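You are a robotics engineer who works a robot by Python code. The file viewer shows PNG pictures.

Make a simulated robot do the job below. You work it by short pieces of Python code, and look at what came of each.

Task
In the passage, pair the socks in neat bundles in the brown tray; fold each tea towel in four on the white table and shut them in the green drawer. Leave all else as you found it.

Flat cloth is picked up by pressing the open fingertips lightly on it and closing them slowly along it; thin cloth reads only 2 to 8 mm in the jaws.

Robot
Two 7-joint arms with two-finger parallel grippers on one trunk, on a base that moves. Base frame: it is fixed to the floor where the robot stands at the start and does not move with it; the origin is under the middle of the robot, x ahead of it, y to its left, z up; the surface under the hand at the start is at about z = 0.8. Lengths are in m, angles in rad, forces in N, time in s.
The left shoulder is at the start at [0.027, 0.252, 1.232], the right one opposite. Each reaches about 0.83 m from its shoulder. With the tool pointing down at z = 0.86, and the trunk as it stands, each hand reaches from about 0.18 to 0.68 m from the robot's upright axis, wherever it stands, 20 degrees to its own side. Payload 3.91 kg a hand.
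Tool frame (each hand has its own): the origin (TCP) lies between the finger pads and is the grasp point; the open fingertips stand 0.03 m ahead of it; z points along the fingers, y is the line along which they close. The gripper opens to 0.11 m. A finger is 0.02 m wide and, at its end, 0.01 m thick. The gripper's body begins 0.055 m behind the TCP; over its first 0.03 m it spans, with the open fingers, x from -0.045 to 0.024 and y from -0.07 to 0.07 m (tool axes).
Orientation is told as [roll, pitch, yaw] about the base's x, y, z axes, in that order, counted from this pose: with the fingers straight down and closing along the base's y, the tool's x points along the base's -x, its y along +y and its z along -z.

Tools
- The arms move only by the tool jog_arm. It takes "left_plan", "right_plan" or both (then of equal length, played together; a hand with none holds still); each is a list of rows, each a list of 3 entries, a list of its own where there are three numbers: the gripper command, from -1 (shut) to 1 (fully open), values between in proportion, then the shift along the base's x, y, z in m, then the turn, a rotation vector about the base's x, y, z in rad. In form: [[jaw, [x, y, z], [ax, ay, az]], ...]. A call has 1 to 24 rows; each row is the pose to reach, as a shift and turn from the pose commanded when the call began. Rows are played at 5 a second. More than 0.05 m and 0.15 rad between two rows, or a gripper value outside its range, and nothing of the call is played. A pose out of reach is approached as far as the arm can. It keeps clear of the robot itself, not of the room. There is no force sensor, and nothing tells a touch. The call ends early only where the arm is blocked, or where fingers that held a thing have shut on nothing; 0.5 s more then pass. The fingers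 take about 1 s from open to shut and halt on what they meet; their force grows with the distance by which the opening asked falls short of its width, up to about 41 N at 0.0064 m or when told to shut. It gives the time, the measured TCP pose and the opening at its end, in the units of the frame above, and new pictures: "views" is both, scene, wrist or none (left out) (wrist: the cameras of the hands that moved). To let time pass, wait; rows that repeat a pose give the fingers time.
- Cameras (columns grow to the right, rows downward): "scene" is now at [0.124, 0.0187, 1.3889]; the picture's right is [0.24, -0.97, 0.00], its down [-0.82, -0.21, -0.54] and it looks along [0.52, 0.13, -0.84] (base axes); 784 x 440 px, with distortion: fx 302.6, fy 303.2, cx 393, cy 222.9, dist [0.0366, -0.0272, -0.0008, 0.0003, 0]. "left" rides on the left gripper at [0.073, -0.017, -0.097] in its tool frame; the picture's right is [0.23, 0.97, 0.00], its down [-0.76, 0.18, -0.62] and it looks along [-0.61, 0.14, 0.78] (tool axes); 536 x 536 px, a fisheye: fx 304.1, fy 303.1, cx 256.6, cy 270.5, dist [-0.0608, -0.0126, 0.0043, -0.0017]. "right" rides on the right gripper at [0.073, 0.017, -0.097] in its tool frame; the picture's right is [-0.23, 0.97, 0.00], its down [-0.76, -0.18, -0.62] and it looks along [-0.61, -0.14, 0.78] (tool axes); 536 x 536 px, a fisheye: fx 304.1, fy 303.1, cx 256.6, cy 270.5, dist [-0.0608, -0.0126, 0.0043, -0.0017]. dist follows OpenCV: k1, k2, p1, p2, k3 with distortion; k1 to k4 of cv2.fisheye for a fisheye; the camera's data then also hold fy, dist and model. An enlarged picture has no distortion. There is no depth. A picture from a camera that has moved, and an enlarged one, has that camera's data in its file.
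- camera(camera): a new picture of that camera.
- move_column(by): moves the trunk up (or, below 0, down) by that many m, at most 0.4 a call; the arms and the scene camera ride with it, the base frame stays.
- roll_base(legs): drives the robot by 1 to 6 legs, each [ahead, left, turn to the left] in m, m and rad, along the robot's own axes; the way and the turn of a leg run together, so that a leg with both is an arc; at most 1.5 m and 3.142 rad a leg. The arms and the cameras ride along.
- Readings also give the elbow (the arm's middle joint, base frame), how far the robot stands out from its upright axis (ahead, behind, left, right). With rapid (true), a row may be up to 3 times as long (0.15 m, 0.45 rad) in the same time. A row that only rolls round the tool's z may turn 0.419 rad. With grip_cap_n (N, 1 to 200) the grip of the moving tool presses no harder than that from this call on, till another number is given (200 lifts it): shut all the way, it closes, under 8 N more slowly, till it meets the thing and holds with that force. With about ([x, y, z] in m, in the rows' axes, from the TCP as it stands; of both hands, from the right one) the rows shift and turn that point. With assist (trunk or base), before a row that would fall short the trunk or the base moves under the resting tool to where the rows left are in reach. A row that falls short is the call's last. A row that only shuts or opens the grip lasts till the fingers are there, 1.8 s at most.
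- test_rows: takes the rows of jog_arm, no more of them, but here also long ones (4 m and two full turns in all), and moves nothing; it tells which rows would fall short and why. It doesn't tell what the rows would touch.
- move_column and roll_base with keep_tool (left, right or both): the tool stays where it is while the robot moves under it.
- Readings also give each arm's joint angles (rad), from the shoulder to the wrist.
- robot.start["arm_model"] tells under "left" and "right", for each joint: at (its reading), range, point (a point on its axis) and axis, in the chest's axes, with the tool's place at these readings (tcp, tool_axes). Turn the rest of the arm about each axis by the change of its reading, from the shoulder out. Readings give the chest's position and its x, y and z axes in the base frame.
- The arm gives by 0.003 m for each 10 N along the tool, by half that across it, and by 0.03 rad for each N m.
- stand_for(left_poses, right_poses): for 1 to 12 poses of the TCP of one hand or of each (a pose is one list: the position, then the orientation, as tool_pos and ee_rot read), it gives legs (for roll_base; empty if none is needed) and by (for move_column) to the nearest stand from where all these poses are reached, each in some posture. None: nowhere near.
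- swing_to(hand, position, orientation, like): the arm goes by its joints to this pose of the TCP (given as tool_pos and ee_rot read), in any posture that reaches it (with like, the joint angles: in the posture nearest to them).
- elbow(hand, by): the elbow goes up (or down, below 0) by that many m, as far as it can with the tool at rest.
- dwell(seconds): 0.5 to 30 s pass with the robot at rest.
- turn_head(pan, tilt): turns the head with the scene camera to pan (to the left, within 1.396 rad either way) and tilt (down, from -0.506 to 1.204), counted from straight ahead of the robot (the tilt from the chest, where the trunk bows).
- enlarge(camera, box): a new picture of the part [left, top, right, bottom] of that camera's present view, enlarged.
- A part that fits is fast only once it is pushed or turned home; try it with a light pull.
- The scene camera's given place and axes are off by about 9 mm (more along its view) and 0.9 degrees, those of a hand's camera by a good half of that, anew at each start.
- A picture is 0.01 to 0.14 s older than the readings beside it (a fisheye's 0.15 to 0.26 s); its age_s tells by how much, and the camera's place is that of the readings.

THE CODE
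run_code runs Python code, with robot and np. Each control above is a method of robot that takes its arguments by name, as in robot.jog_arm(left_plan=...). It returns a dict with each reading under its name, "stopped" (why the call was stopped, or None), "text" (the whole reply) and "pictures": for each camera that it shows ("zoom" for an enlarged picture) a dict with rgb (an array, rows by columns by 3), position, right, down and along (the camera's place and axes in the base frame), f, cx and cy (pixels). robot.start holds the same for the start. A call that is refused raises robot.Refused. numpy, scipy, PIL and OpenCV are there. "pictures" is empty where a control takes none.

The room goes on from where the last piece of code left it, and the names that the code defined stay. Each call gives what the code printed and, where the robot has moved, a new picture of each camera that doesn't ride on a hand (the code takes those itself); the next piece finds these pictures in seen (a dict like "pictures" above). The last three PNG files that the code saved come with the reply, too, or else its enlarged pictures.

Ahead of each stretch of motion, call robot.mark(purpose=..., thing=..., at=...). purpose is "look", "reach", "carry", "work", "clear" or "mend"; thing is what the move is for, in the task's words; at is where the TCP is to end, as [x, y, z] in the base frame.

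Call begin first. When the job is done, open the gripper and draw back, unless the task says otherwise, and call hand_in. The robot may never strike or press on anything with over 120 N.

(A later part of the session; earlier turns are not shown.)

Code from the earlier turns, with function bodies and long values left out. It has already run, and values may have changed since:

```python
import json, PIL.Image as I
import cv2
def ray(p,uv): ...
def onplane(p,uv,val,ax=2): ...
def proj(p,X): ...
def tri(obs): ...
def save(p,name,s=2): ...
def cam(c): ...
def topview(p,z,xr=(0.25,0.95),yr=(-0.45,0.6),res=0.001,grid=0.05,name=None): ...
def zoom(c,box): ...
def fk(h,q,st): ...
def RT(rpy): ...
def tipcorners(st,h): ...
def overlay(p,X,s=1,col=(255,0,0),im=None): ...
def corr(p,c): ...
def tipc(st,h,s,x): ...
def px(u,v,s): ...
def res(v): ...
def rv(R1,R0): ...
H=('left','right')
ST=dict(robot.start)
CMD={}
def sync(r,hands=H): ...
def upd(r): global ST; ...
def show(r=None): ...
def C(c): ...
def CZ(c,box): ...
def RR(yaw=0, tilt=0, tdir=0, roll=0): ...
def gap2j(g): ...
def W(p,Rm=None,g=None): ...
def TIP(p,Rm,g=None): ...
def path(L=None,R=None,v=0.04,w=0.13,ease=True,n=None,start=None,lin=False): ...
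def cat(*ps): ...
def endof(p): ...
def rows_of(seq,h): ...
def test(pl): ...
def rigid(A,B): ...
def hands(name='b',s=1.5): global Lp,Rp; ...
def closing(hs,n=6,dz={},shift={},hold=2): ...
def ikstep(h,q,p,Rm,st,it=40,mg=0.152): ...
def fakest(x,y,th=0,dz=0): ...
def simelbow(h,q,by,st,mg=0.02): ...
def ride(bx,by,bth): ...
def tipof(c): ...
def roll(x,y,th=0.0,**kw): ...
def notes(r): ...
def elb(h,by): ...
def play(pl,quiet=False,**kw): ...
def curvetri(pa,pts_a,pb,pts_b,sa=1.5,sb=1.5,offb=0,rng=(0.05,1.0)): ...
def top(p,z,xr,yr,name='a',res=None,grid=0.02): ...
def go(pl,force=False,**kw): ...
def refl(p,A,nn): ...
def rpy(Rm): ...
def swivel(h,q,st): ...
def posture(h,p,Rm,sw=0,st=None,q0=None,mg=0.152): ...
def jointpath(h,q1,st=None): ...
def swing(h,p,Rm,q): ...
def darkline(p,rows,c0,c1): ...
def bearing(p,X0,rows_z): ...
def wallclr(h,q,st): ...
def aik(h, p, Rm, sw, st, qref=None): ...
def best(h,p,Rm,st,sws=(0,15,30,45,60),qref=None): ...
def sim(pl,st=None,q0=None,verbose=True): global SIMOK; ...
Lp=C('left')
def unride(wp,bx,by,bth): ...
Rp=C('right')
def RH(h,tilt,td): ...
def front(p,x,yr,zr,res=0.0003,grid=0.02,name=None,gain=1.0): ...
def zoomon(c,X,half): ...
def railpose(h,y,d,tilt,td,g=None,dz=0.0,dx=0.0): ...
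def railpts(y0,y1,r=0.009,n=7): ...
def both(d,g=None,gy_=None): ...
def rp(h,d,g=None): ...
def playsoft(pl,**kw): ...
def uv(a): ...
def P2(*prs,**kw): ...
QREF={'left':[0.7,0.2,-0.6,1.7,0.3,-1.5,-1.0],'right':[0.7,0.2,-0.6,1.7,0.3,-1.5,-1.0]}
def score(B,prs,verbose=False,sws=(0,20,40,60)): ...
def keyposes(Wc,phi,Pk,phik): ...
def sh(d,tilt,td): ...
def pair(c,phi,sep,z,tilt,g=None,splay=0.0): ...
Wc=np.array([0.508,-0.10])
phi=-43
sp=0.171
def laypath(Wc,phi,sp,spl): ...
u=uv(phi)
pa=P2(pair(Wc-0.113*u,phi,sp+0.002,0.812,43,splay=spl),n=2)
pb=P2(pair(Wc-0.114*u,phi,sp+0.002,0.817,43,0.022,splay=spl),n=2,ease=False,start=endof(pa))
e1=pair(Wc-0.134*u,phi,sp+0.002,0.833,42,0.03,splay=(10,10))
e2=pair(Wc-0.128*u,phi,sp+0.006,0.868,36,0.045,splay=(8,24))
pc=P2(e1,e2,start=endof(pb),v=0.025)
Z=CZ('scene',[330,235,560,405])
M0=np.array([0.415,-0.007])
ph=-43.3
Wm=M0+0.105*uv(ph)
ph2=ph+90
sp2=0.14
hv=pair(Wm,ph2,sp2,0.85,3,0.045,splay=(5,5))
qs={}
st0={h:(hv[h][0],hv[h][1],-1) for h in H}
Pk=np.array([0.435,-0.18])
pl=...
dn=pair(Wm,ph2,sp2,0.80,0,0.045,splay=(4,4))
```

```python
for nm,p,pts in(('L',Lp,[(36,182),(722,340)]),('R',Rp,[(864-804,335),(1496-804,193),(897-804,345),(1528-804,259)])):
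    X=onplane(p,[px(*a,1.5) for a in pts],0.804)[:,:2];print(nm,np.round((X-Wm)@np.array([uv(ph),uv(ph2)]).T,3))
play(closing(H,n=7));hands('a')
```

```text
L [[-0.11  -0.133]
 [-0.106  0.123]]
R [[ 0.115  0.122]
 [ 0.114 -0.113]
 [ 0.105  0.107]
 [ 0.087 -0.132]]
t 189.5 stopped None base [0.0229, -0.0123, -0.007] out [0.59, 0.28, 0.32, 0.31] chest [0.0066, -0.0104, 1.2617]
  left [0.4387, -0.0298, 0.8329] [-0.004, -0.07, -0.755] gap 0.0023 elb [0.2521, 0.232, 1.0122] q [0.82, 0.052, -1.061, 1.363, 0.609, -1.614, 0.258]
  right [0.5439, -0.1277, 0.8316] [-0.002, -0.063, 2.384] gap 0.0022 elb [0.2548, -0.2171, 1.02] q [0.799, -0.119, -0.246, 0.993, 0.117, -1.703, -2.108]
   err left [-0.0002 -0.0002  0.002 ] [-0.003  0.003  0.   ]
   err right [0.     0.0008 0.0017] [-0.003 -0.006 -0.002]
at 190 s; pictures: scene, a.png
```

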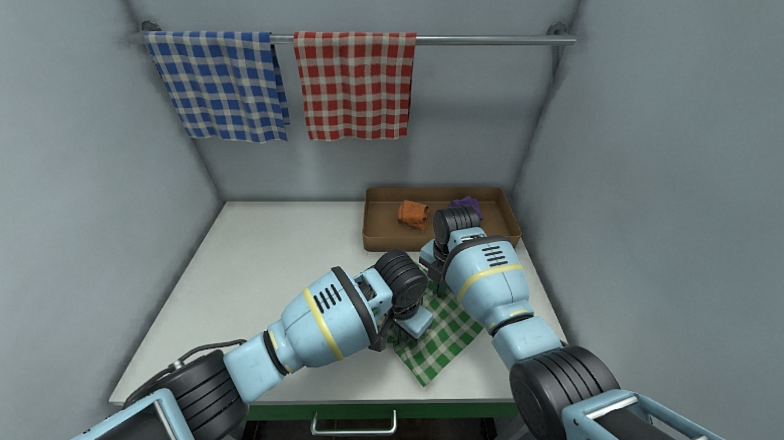

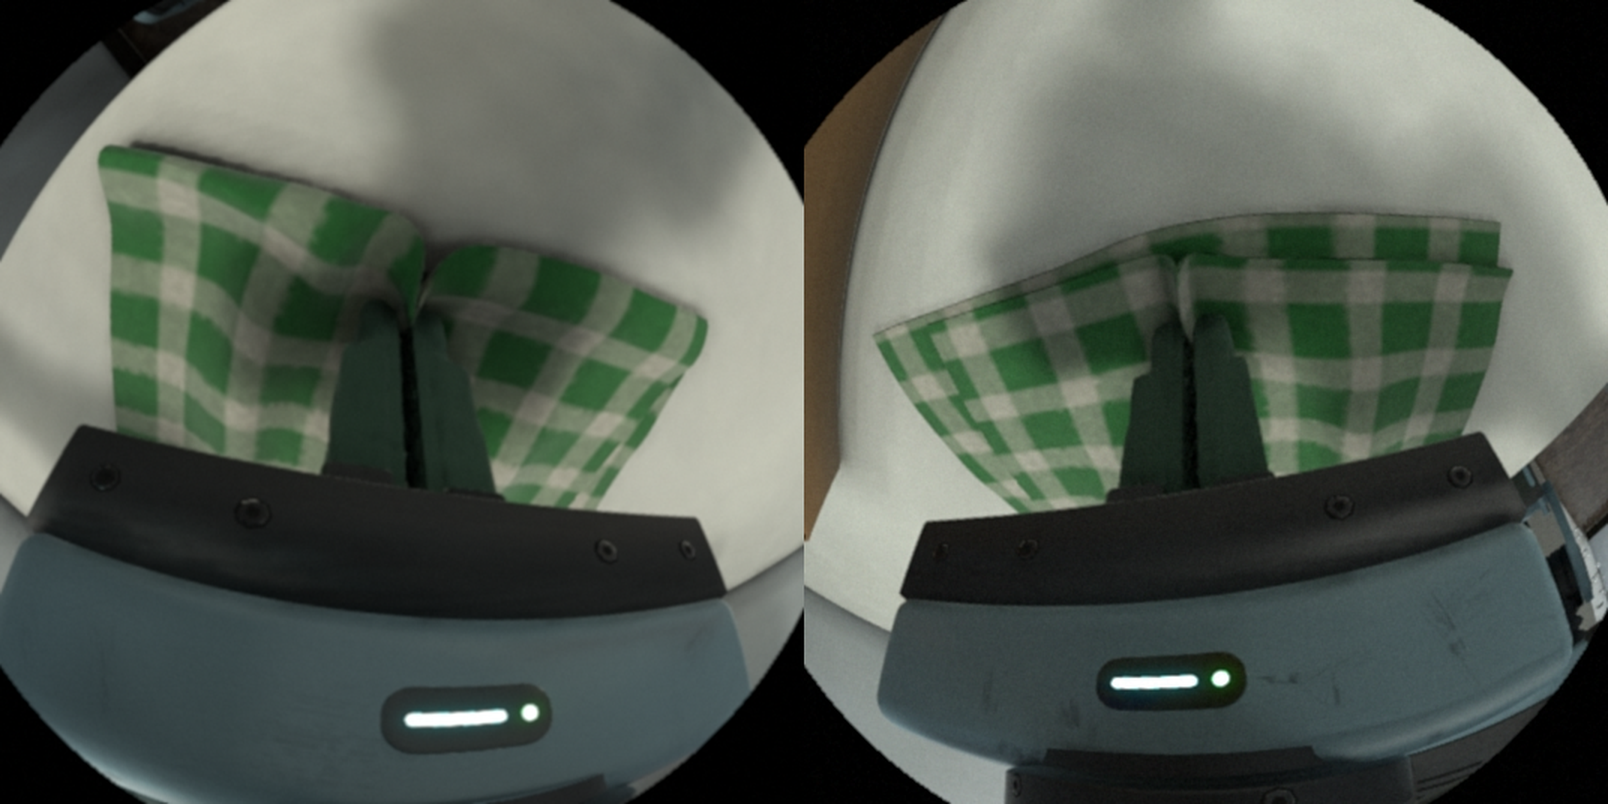

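```python
def loc(p,pts,offx=0,z=0.804,s=1.5):
    X=onplane(p,[px(a-offx,b,s) for a,b in pts],z)[:,:2];return np.round((X-Wm)@np.array([uv(ph),uv(ph2)]).T,3)
print(loc(Lp,[(103,150),(705,322)]));print(loc(Rp,[(875,332),(1500,222),(945,320),(1511,268)],804))
def rect(p,c,a,half=(0.14,0.16),z=0.804,res=0.0003,name=None,grid=0.02):
    # top view in the towel's own axes: rows = along a (up = +), cols = along a+90 (left = +)
    s=np.arange(half[0],-half[0],-res);t=np.arange(half[1],-half[1],-res);Sg,Tg=np.meshgrid(s,t,indexing='ij')
    XY=np.array(c)+Sg[...,None]*uv(a)+Tg[...,None]*uv(a+90)
    u_=proj(p,np.concatenate([XY.reshape(-1,2),np.full((Sg.size,1),z)],1)).reshape(Sg.shape+(2,)).astype(np.float32)
    im=cv2.remap(p['rgb'],u_[...,0],u_[...,1],cv2.INTER_CUBIC);ov=im.copy()
    for k in np.arange(-10,11)*grid:
        r_=int(round((half[0]-k)/res));c_=int(round((half[1]-k)/res))
        cv2.line(ov,(0,r_),(im.shape[1],r_),(255,255,0),1);cv2.line(ov,(c_,0),(c_,im.shape[0]),(255,255,0),1)
    im=cv2.addWeighted(im,0.75,ov,0.25,0)
    for k in np.arange(-10,11)*grid:
        cv2.putText(im,'%.2f'%k,(2,int(round((half[0]-k)/res))-2),0,0.4,(255,0,255),1);cv2.putText(im,'%.2f'%k,(int(round((half[1]-k)/res))+1,12),0,0.4,(255,0,255),1)
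    if name: I.fromarray(im).save(name+'.png')
    return im
Zr=CZ('right',[20,60,520,360]);Zl=CZ('left',[20,60,520,360])
save(np.vstack([rect(Zr,Wm,ph)[:467],rect(Zl,Wm,ph)[467:]]),'a',1)
```

```text
[[-0.12  -0.102]
 [-0.11   0.106]]
[[ 0.113  0.116]
 [ 0.102 -0.114]
 [ 0.106  0.081]
 [ 0.083 -0.121]]
at 190 s; pictures: a.png
```

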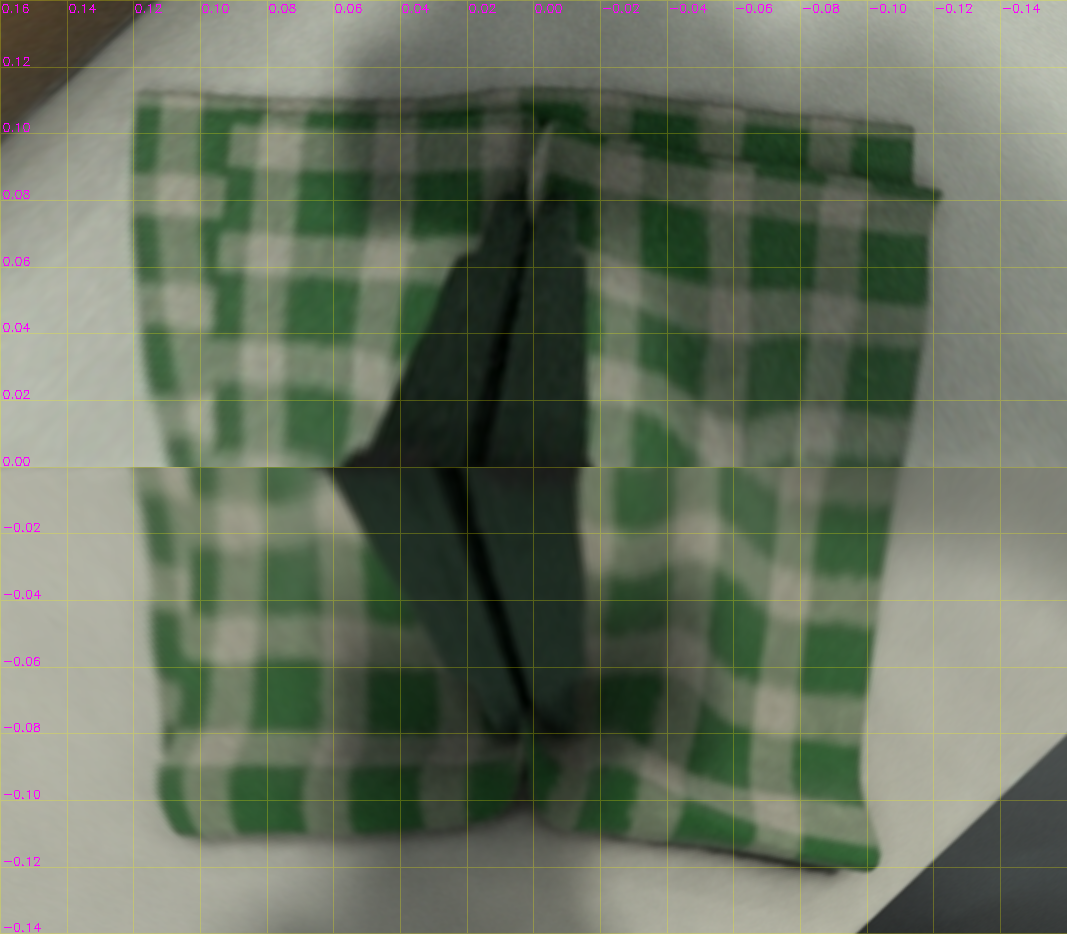

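```python
robot.mark(purpose='mend',thing='green tea towel',at=[0.566,-0.15,0.83])
l0=CMD['left'];r0=CMD['right'];v2=np.array([*uv(ph2),0])
pa=path(L=[W(l0[0]+[0,0,0.0005]-0.002*v2,l0[1],0.042)],R=[W(r0[0]+[0,0,0.0005]+0.016*v2,r0[1],0.036)],n=6,ease=False)
hv=pair(Wm+0.003*uv(ph),ph2,0.196,0.826,0,0.045,splay=(4,6))
pb=path(L=[W(endof(pa)['left'][0]+[0,0,0.02]),hv['left']],R=[W(endof(pa)['right'][0]+[0,0,0.02]),hv['right']],start=endof(pa),v=0.02)
go(cat(pa,pb))
def bothrect(c,a,name='a',z=0.804):
    Zr=CZ('right',[20,40,520,360]);Zl=CZ('left',[20,40,520,360])
    up,lo=(Zr,Zl) if (Zr['position'][:2]-Zl['position'][:2])@uv(a)>0 else (Zl,Zr)
    save(np.vstack([rect(up,c,a,z=z)[:467],rect(lo,c,a,z=z)[467:]]),name,1)
bothrect(Wm,ph)
```

```text
sim left n 10 wall clr 0.208 @ 9 elb y 0.231 0.255 zmin 1.008 maxerr 0.0002 q2min 0.05 q [ 0.8   0.12 -1.05  1.53  0.62 -1.71  0.3 ]
 sim right n 10 wall clr 0.074 @ 0 elb y -0.227 -0.208 zmin 1.023 maxerr 0.0001 q2min -0.14 q [ 0.91 -0.09 -0.2   0.89  0.16 -1.73 -2.16]
t 192.5 stopped None base [0.0229, -0.0123, -0.007] out [0.62, 0.28, 0.34, 0.31] chest [0.0071, -0.0104, 1.2617]
  left [0.4211, -0.0132, 0.8561] [-0.002, -0.073, -0.756] gap 0.0446 elb [0.246, 0.2551, 1.007] q [0.796, 0.12, -1.045, 1.536, 0.618, -1.703, 0.304]
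  right [0.5673, -0.1501, 0.8557] [-0.003, -0.103, 2.383] gap 0.0454 elb [0.279, -0.2279, 1.0431] q [0.902, -0.089, -0.208, 0.897, 0.171, -1.728, -2.155]
   err left [ 0.0003 -0.0008  0.0002] [-0.004 -0.001 -0.   ]
   err right [ 0.0001  0.0003 -0.0001] [ 0.001 -0.003 -0.003]
at 193 s; pictures: scene, a.png
```

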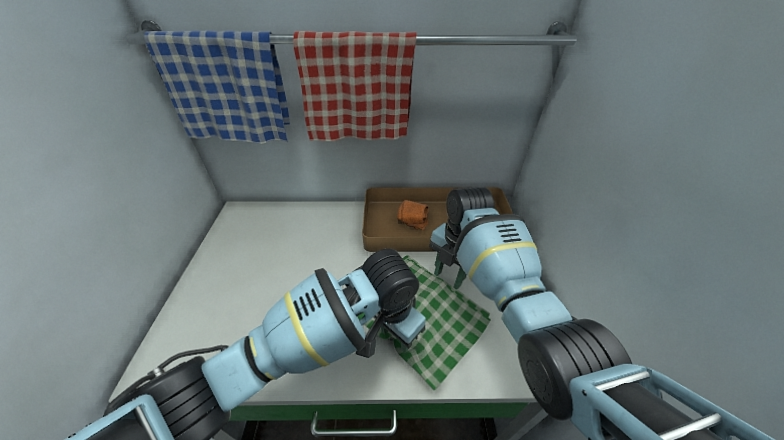

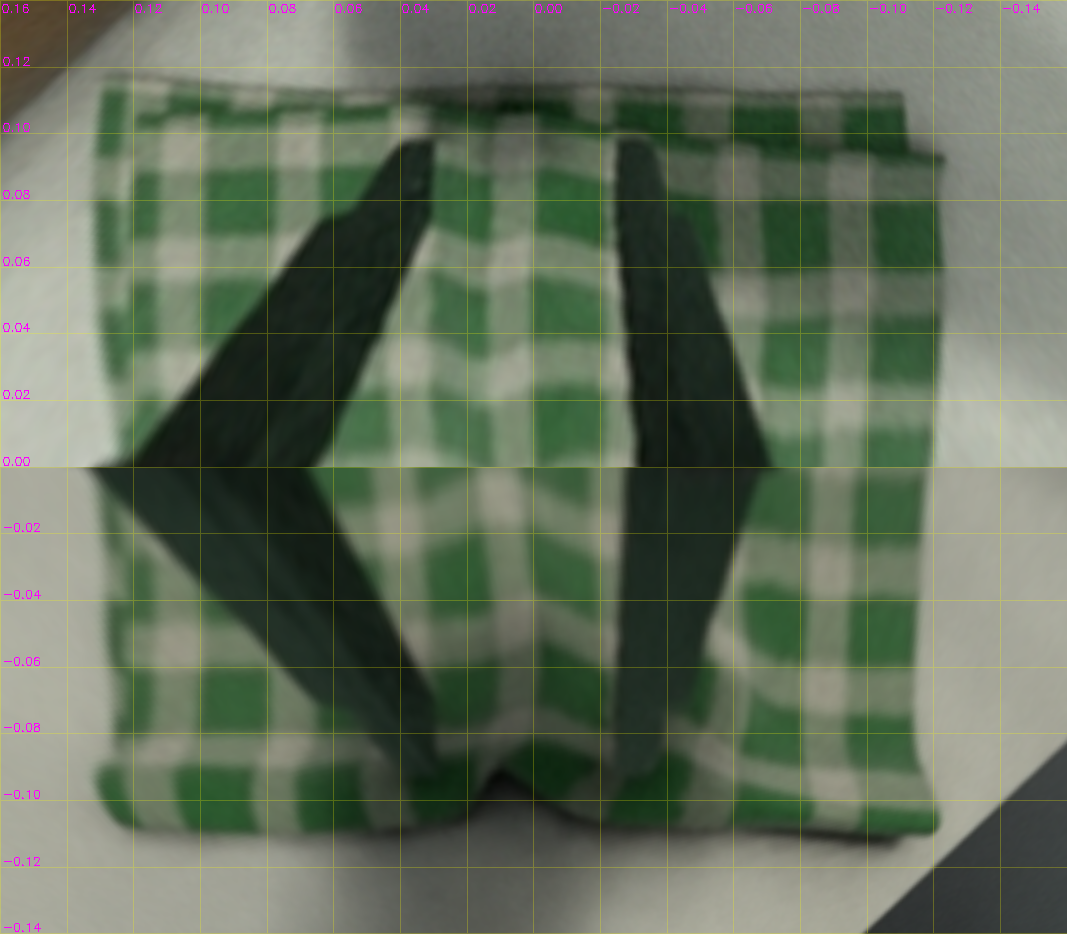

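```python
show()
bothrect(Wm,ph,'br.png')
```

```text
t 192.5 stopped None base [0.0229, -0.0123, -0.007] out [0.62, 0.28, 0.34, 0.31] chest [0.0071, -0.0104, 1.2617]
  left [0.4211, -0.0132, 0.8561] [-0.002, -0.073, -0.756] gap 0.0446 elb [0.246, 0.2551, 1.007] q [0.796, 0.12, -1.045, 1.536, 0.618, -1.703, 0.304]
  right [0.5673, -0.1501, 0.8557] [-0.003, -0.103, 2.383] gap 0.0454 elb [0.279, -0.2279, 1.0431] q [0.902, -0.089, -0.208, 0.897, 0.171, -1.728, -2.155]
at 193 s; pictures: br.png.png
```

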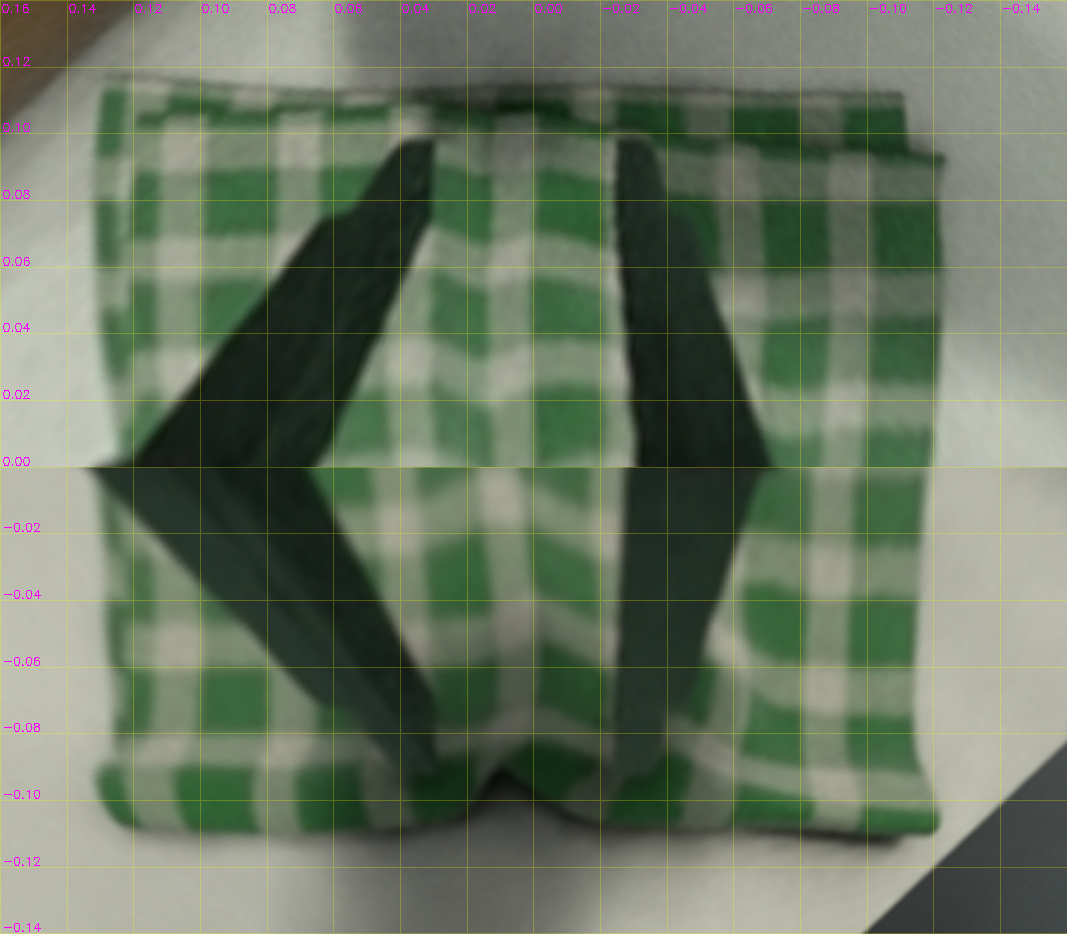

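```python
S=C('scene');save(S,'s',1.6)
hands('h')
```

```text
at 193 s; pictures: s.png, h.png
```

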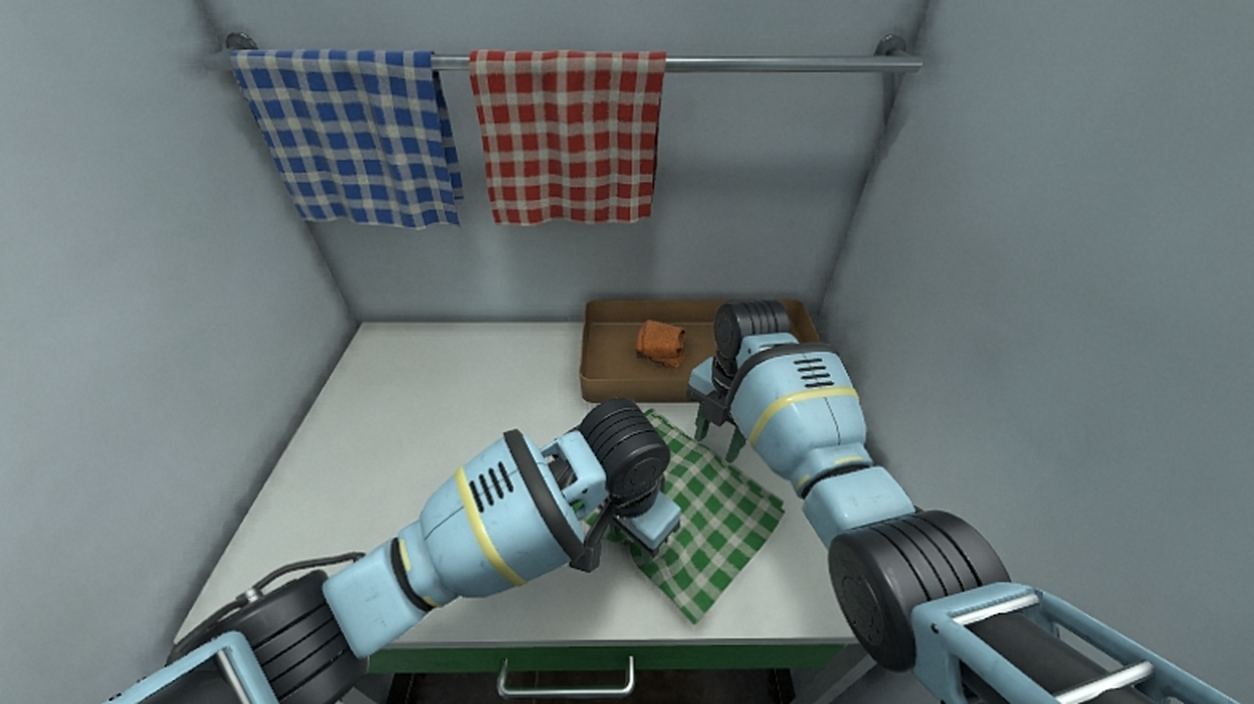

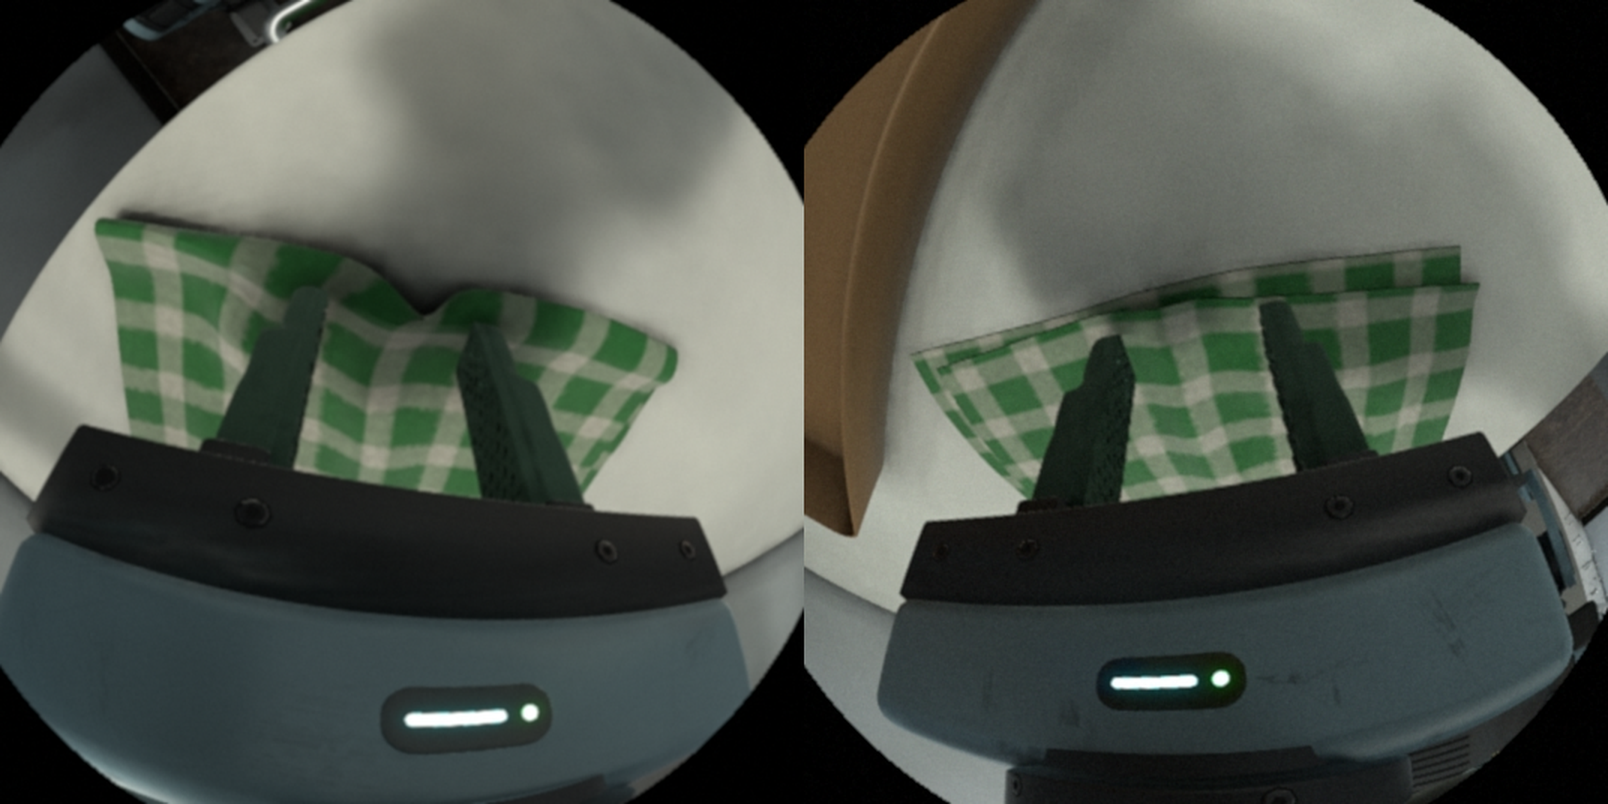

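```python
cm=np.array(Wm)+0.003*uv(ph)+0.004*uv(ph+90)
pa=pair(cm,ph2,0.204,0.801,0,0.045,splay=(4,6))
pb=pair(cm,ph2,0.204,0.800,0,0.045,splay=(4,6))
pa['right']=pb['right']
robot.mark(purpose='reach',thing='green tea towel',at=[float(x) for x in pa['right'][0]])
pl=P2(pa,v=0.012)
go(pl)
bothrect(Wm,ph,'br')
hands('h')
```

```text
sim left n 4 wall clr 0.204 @ 3 elb y 0.256 0.259 zmin 1.002 maxerr 0.0001 q2min 0.12 q [ 0.77  0.13 -1.06  1.49  0.6  -1.64  0.28]
 sim right n 4 wall clr 0.074 @ 0 elb y -0.227 -0.225 zmin 1.045 maxerr 0.0001 q2min -0.1 q [ 0.94 -0.1  -0.21  0.74  0.17 -1.62 -2.18]
t 193.8 stopped None base [0.0229, -0.0123, -0.007] out [0.62, 0.28, 0.34, 0.31] chest [0.0062, -0.0107, 1.2619]
  left [0.4207, -0.0071, 0.8327] [0.002, -0.075, -0.756] gap 0.0446 elb [0.2399, 0.2579, 1.002] q [0.771, 0.131, -1.058, 1.494, 0.599, -1.644, 0.281]
  right [0.5729, -0.1499, 0.8316] [-0.003, -0.103, 2.384] gap 0.0454 elb [0.2858, -0.2249, 1.053] q [0.937, -0.096, -0.209, 0.747, 0.175, -1.616, -2.173]
   err left [ 0.0001 -0.0003  0.0018] [-0.002 -0.005 -0.   ]
   err right [0.     0.0004 0.0018] [ 0.001 -0.003 -0.002]
at 194 s; pictures: scene, br.png, h.png
```

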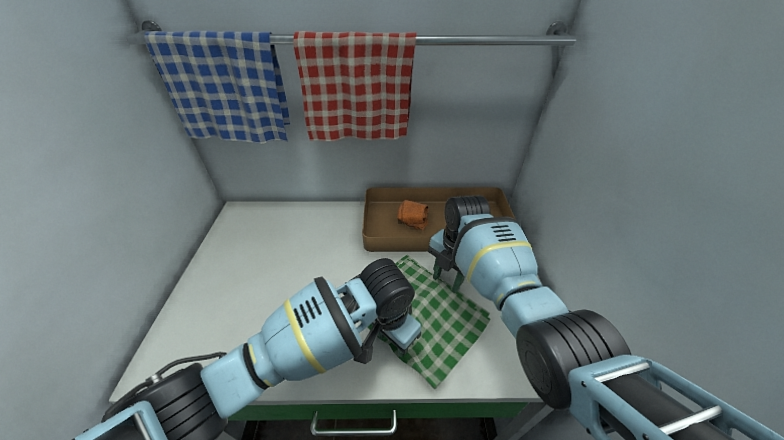

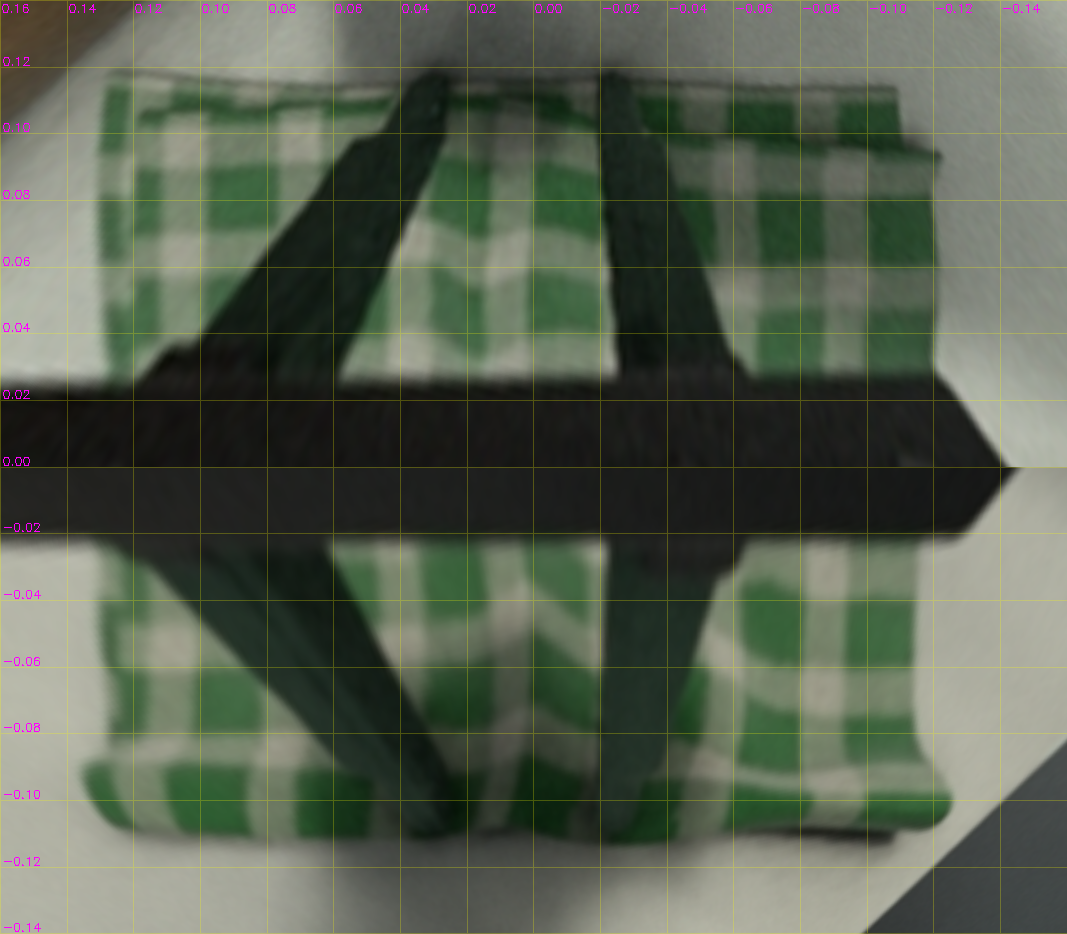

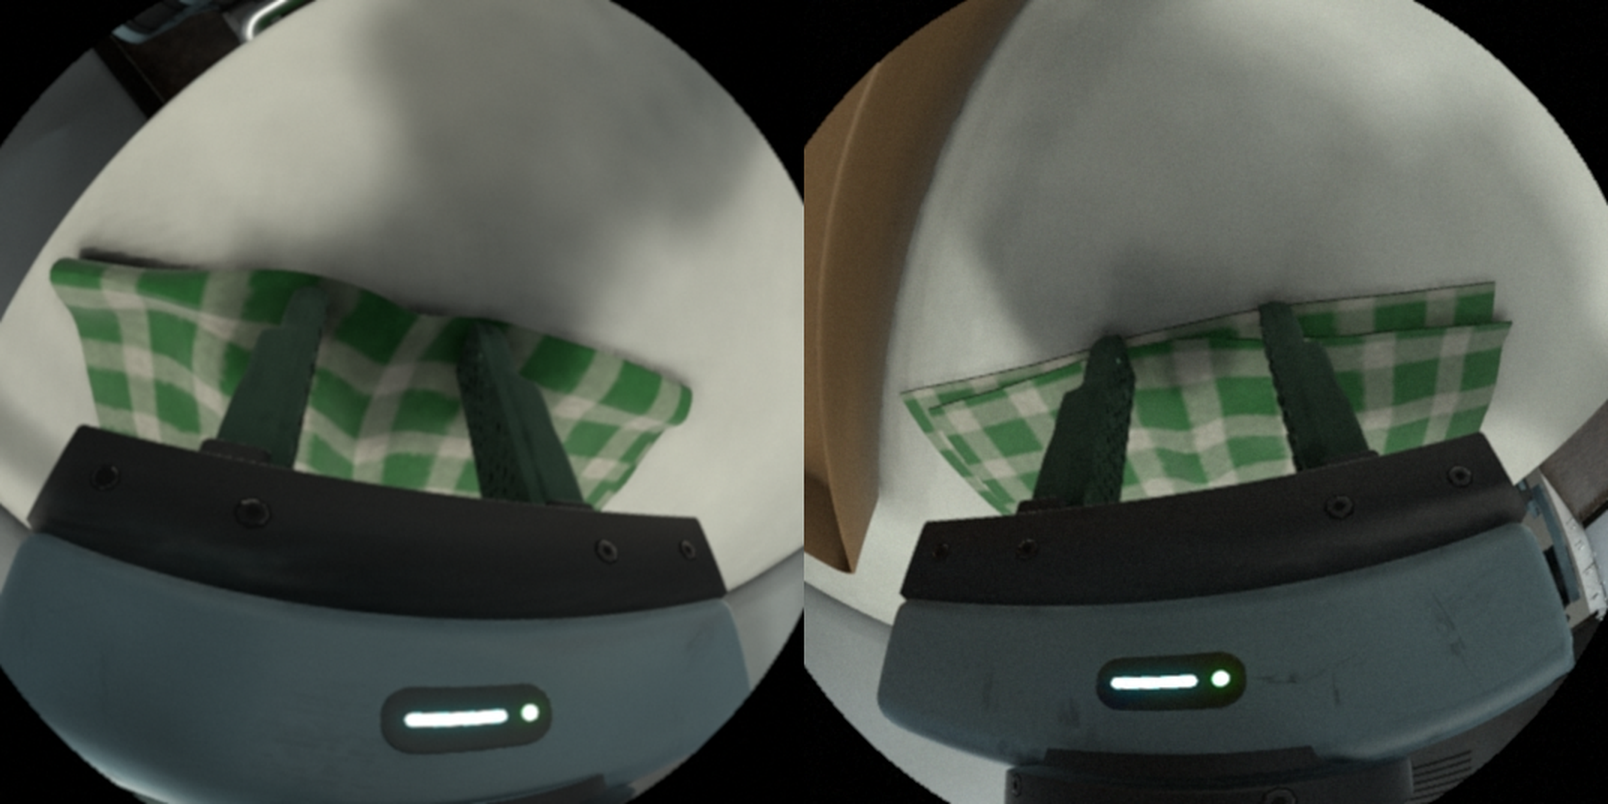

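```python
robot.mark(purpose='work',thing='green tea towel',at=[float(x) for x in CMD['right'][0]])
play(closing(H,n=7))
bothrect(Wm,ph,'br')
hands('h')
```

```text
t 197.6 stopped None base [0.0229, -0.0123, -0.007] out [0.62, 0.28, 0.34, 0.31] chest [0.0068, -0.0107, 1.2615]
  left [0.421, -0.0073, 0.8327] [0.004, -0.075, -0.761] gap 0.002 elb [0.2399, 0.2579, 1.002] q [0.771, 0.131, -1.059, 1.496, 0.597, -1.644, 0.278]
  right [0.573, -0.1501, 0.8316] [-0.002, -0.11, 2.384] gap 0.002 elb [0.2871, -0.2258, 1.054] q [0.942, -0.096, -0.208, 0.742, 0.178, -1.62, -2.175]
   err left [ 0.0004 -0.0005  0.0018] [-0.001 -0.007 -0.005]
   err right [0.0001 0.0002 0.0018] [ 0.005  0.002 -0.002]
at 198 s; pictures: scene, br.png, h.png
```

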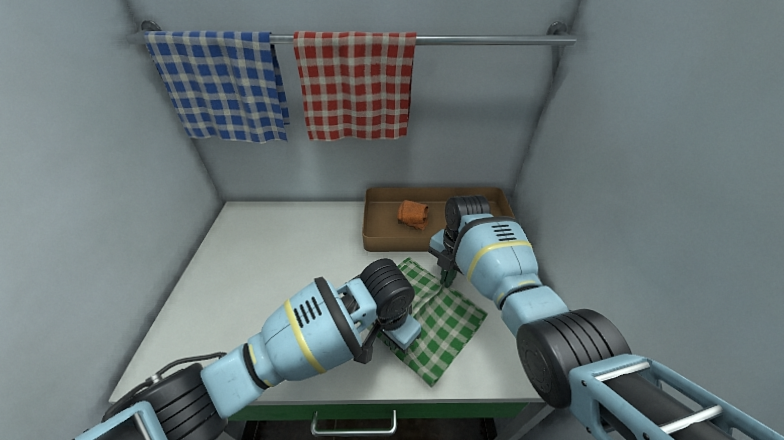

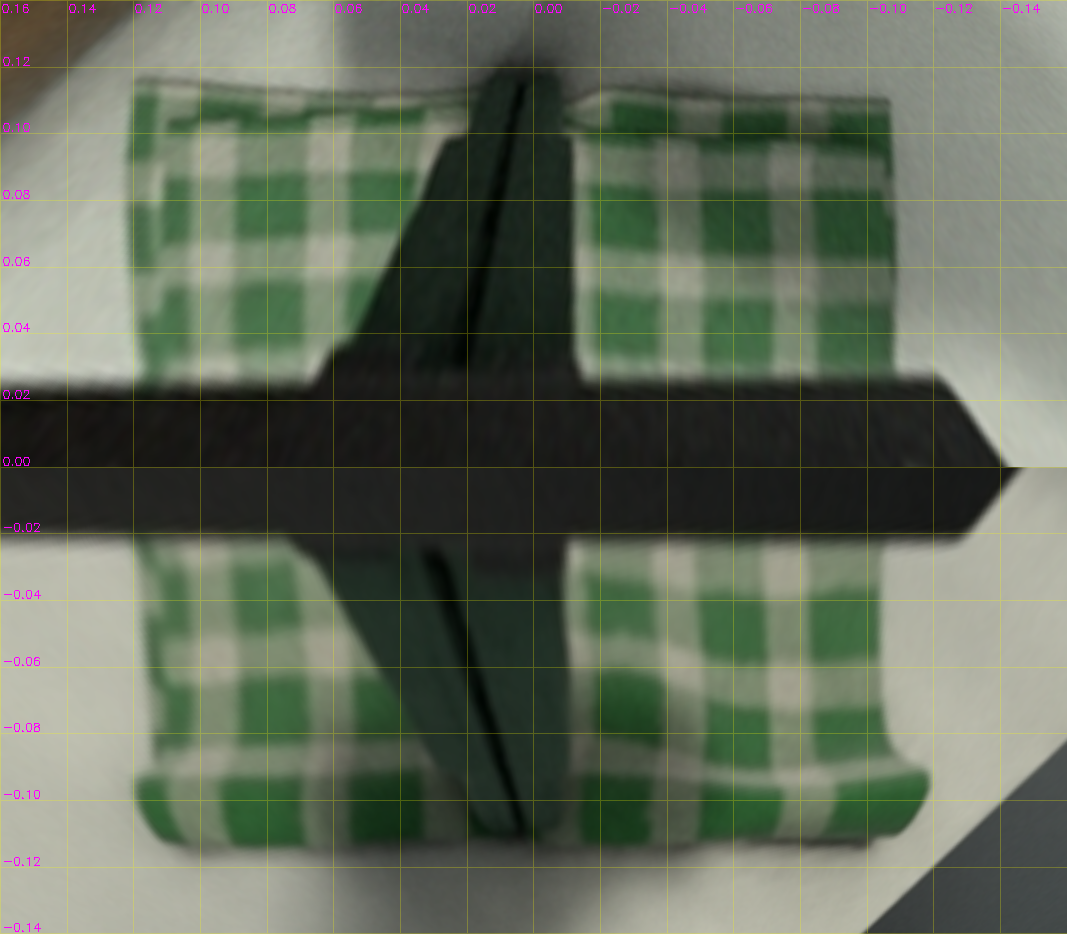

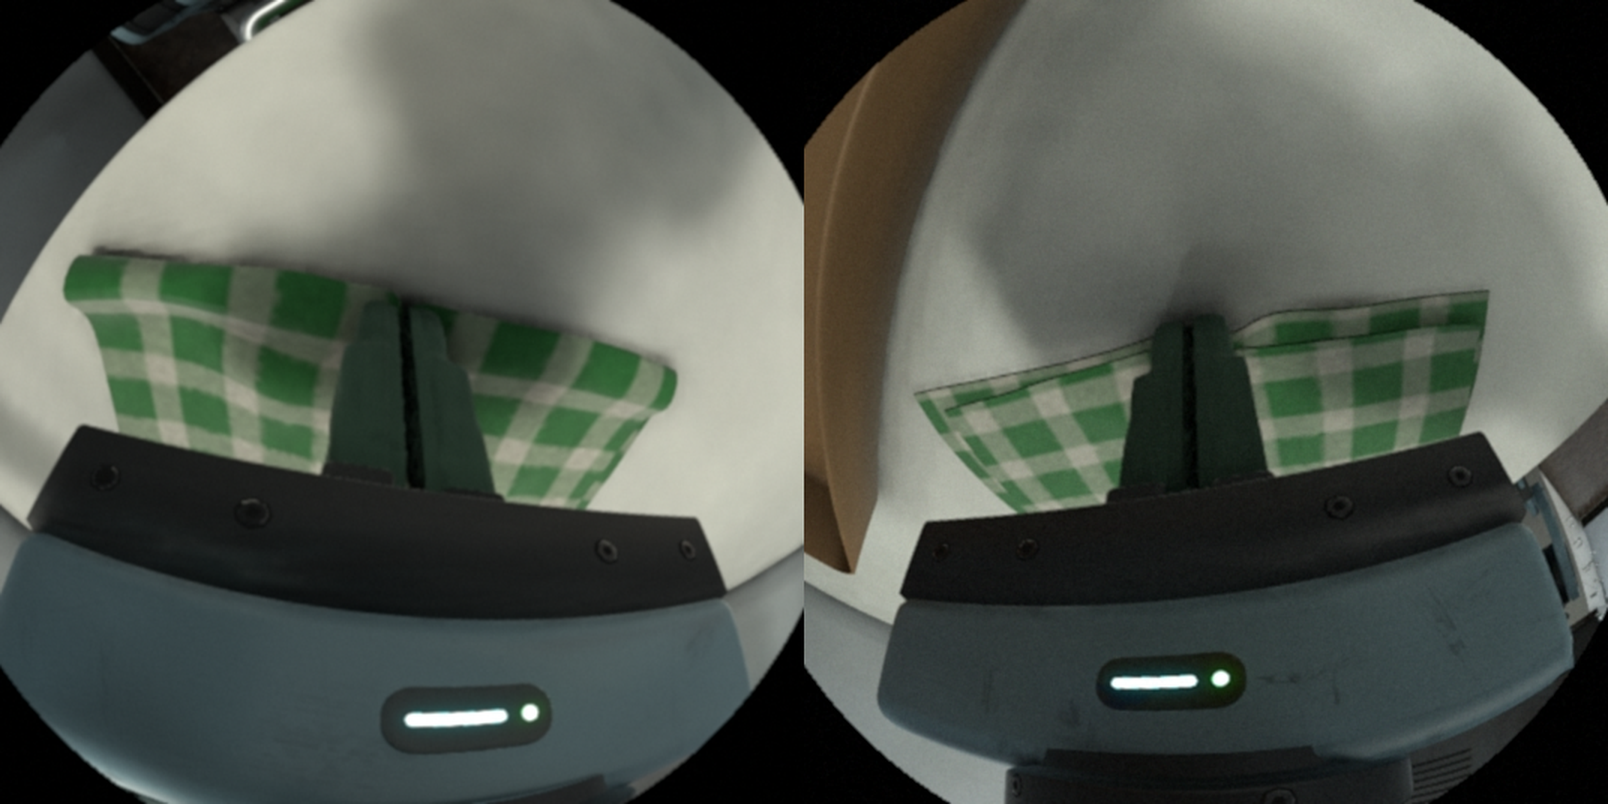

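```python
Zr=CZ('right',[200,175,320,265]);Zl=CZ('left',[210,165,330,255])
save(np.hstack([Zl['rgb'],Zr['rgb']]),'z',1.2)
print(Zr['rgb'].shape)
im=np.clip((np.hstack([Zl['rgb'],Zr['rgb']]).astype(float)/255)**0.5*300,0,255).astype(np.uint8)
save(im,'z2',1.2)
```

```text
(536, 536, 3)
at 198 s; pictures: z.png, z2.png
```

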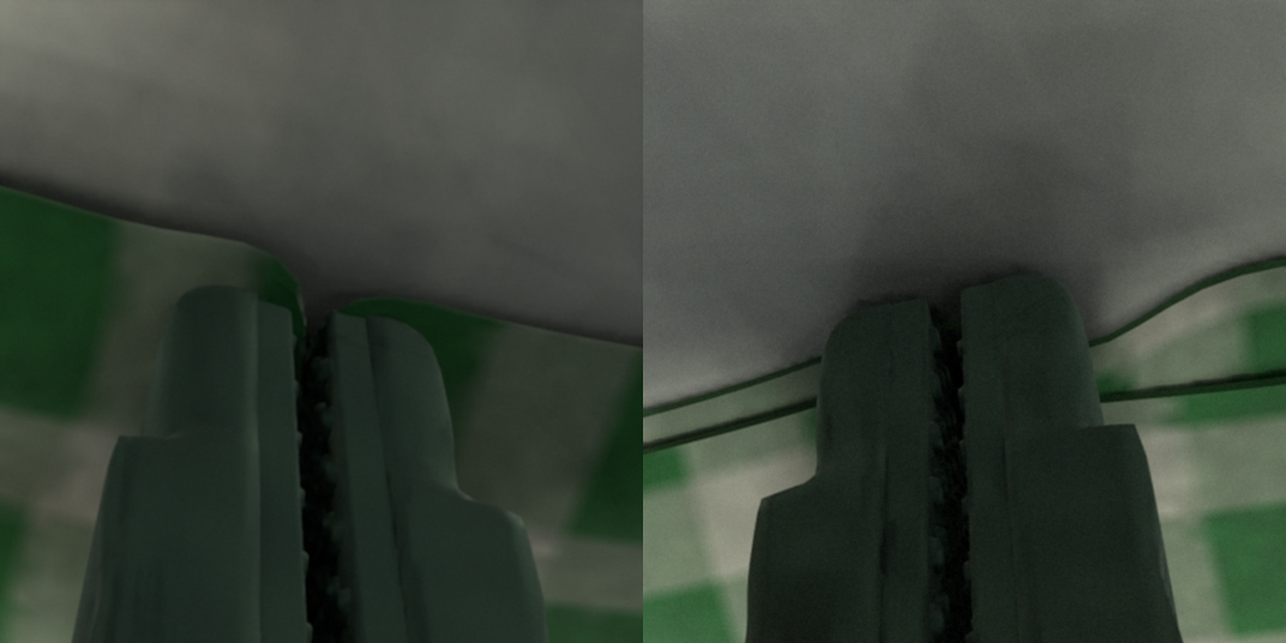

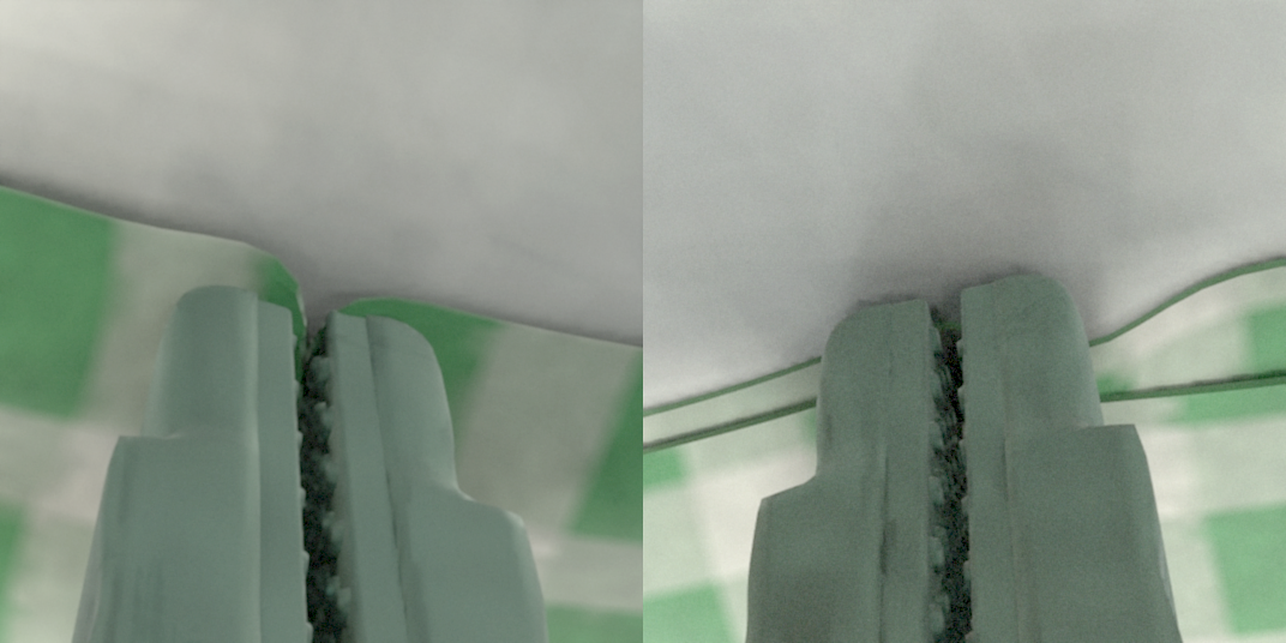

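```python
pb=pair(cm,ph2,0.204,0.828,4,None,splay=(4,6))
robot.mark(purpose='work',thing='green tea towel',at=[float(x) for x in pb['right'][0]])
go(P2(pb,v=0.015))
hands('h')
Zr=CZ('right',[140,130,400,330]);Zl=CZ('left',[140,130,400,330])
im=np.clip((np.hstack([Zl['rgb'],Zr['rgb']]).astype(float)/255)**0.6*290,0,255).astype(np.uint8)
save(im,'z2',1.3)
Z=CZ('scene',[350,230,520,400]);save(Z,'zs',1.2)
```

```text
sim left n 3 wall clr 0.205 @ 0 elb y 0.256 0.258 zmin 1.003 maxerr 0.0001 q2min 0.13 q [ 0.8   0.13 -1.08  1.56  0.56 -1.73  0.33]
 sim right n 3 wall clr 0.073 @ 0 elb y -0.233 -0.228 zmin 1.037 maxerr 0.0002 q2min -0.09 q [ 0.88 -0.07 -0.19  0.95  0.2  -1.7  -2.18]
t 198.7 stopped None base [0.0229, -0.0123, -0.007] out [0.62, 0.28, 0.33, 0.31] chest [0.0071, -0.0107, 1.2615]
  left [0.4193, -0.0088, 0.8583] [0.07, -0.066, -0.763] gap 0.002 elb [0.2471, 0.255, 1.0069] q [0.801, 0.122, -1.077, 1.56, 0.565, -1.738, 0.326]
  right [0.5705, -0.1519, 0.8576] [-0.07, -0.103, 2.391] gap 0.002 elb [0.2731, -0.233, 1.035] q [0.873, -0.073, -0.192, 0.958, 0.204, -1.703, -2.171]
   err left [ 0.0001 -0.0005  0.0004] [ 0.003  0.003 -0.002]
   err right [-0.0009 -0.0001 -0.0002] [-0.001 -0.001 -0.002]
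at 199 s; pictures: scene, h.png, z2.png, zs.png
```

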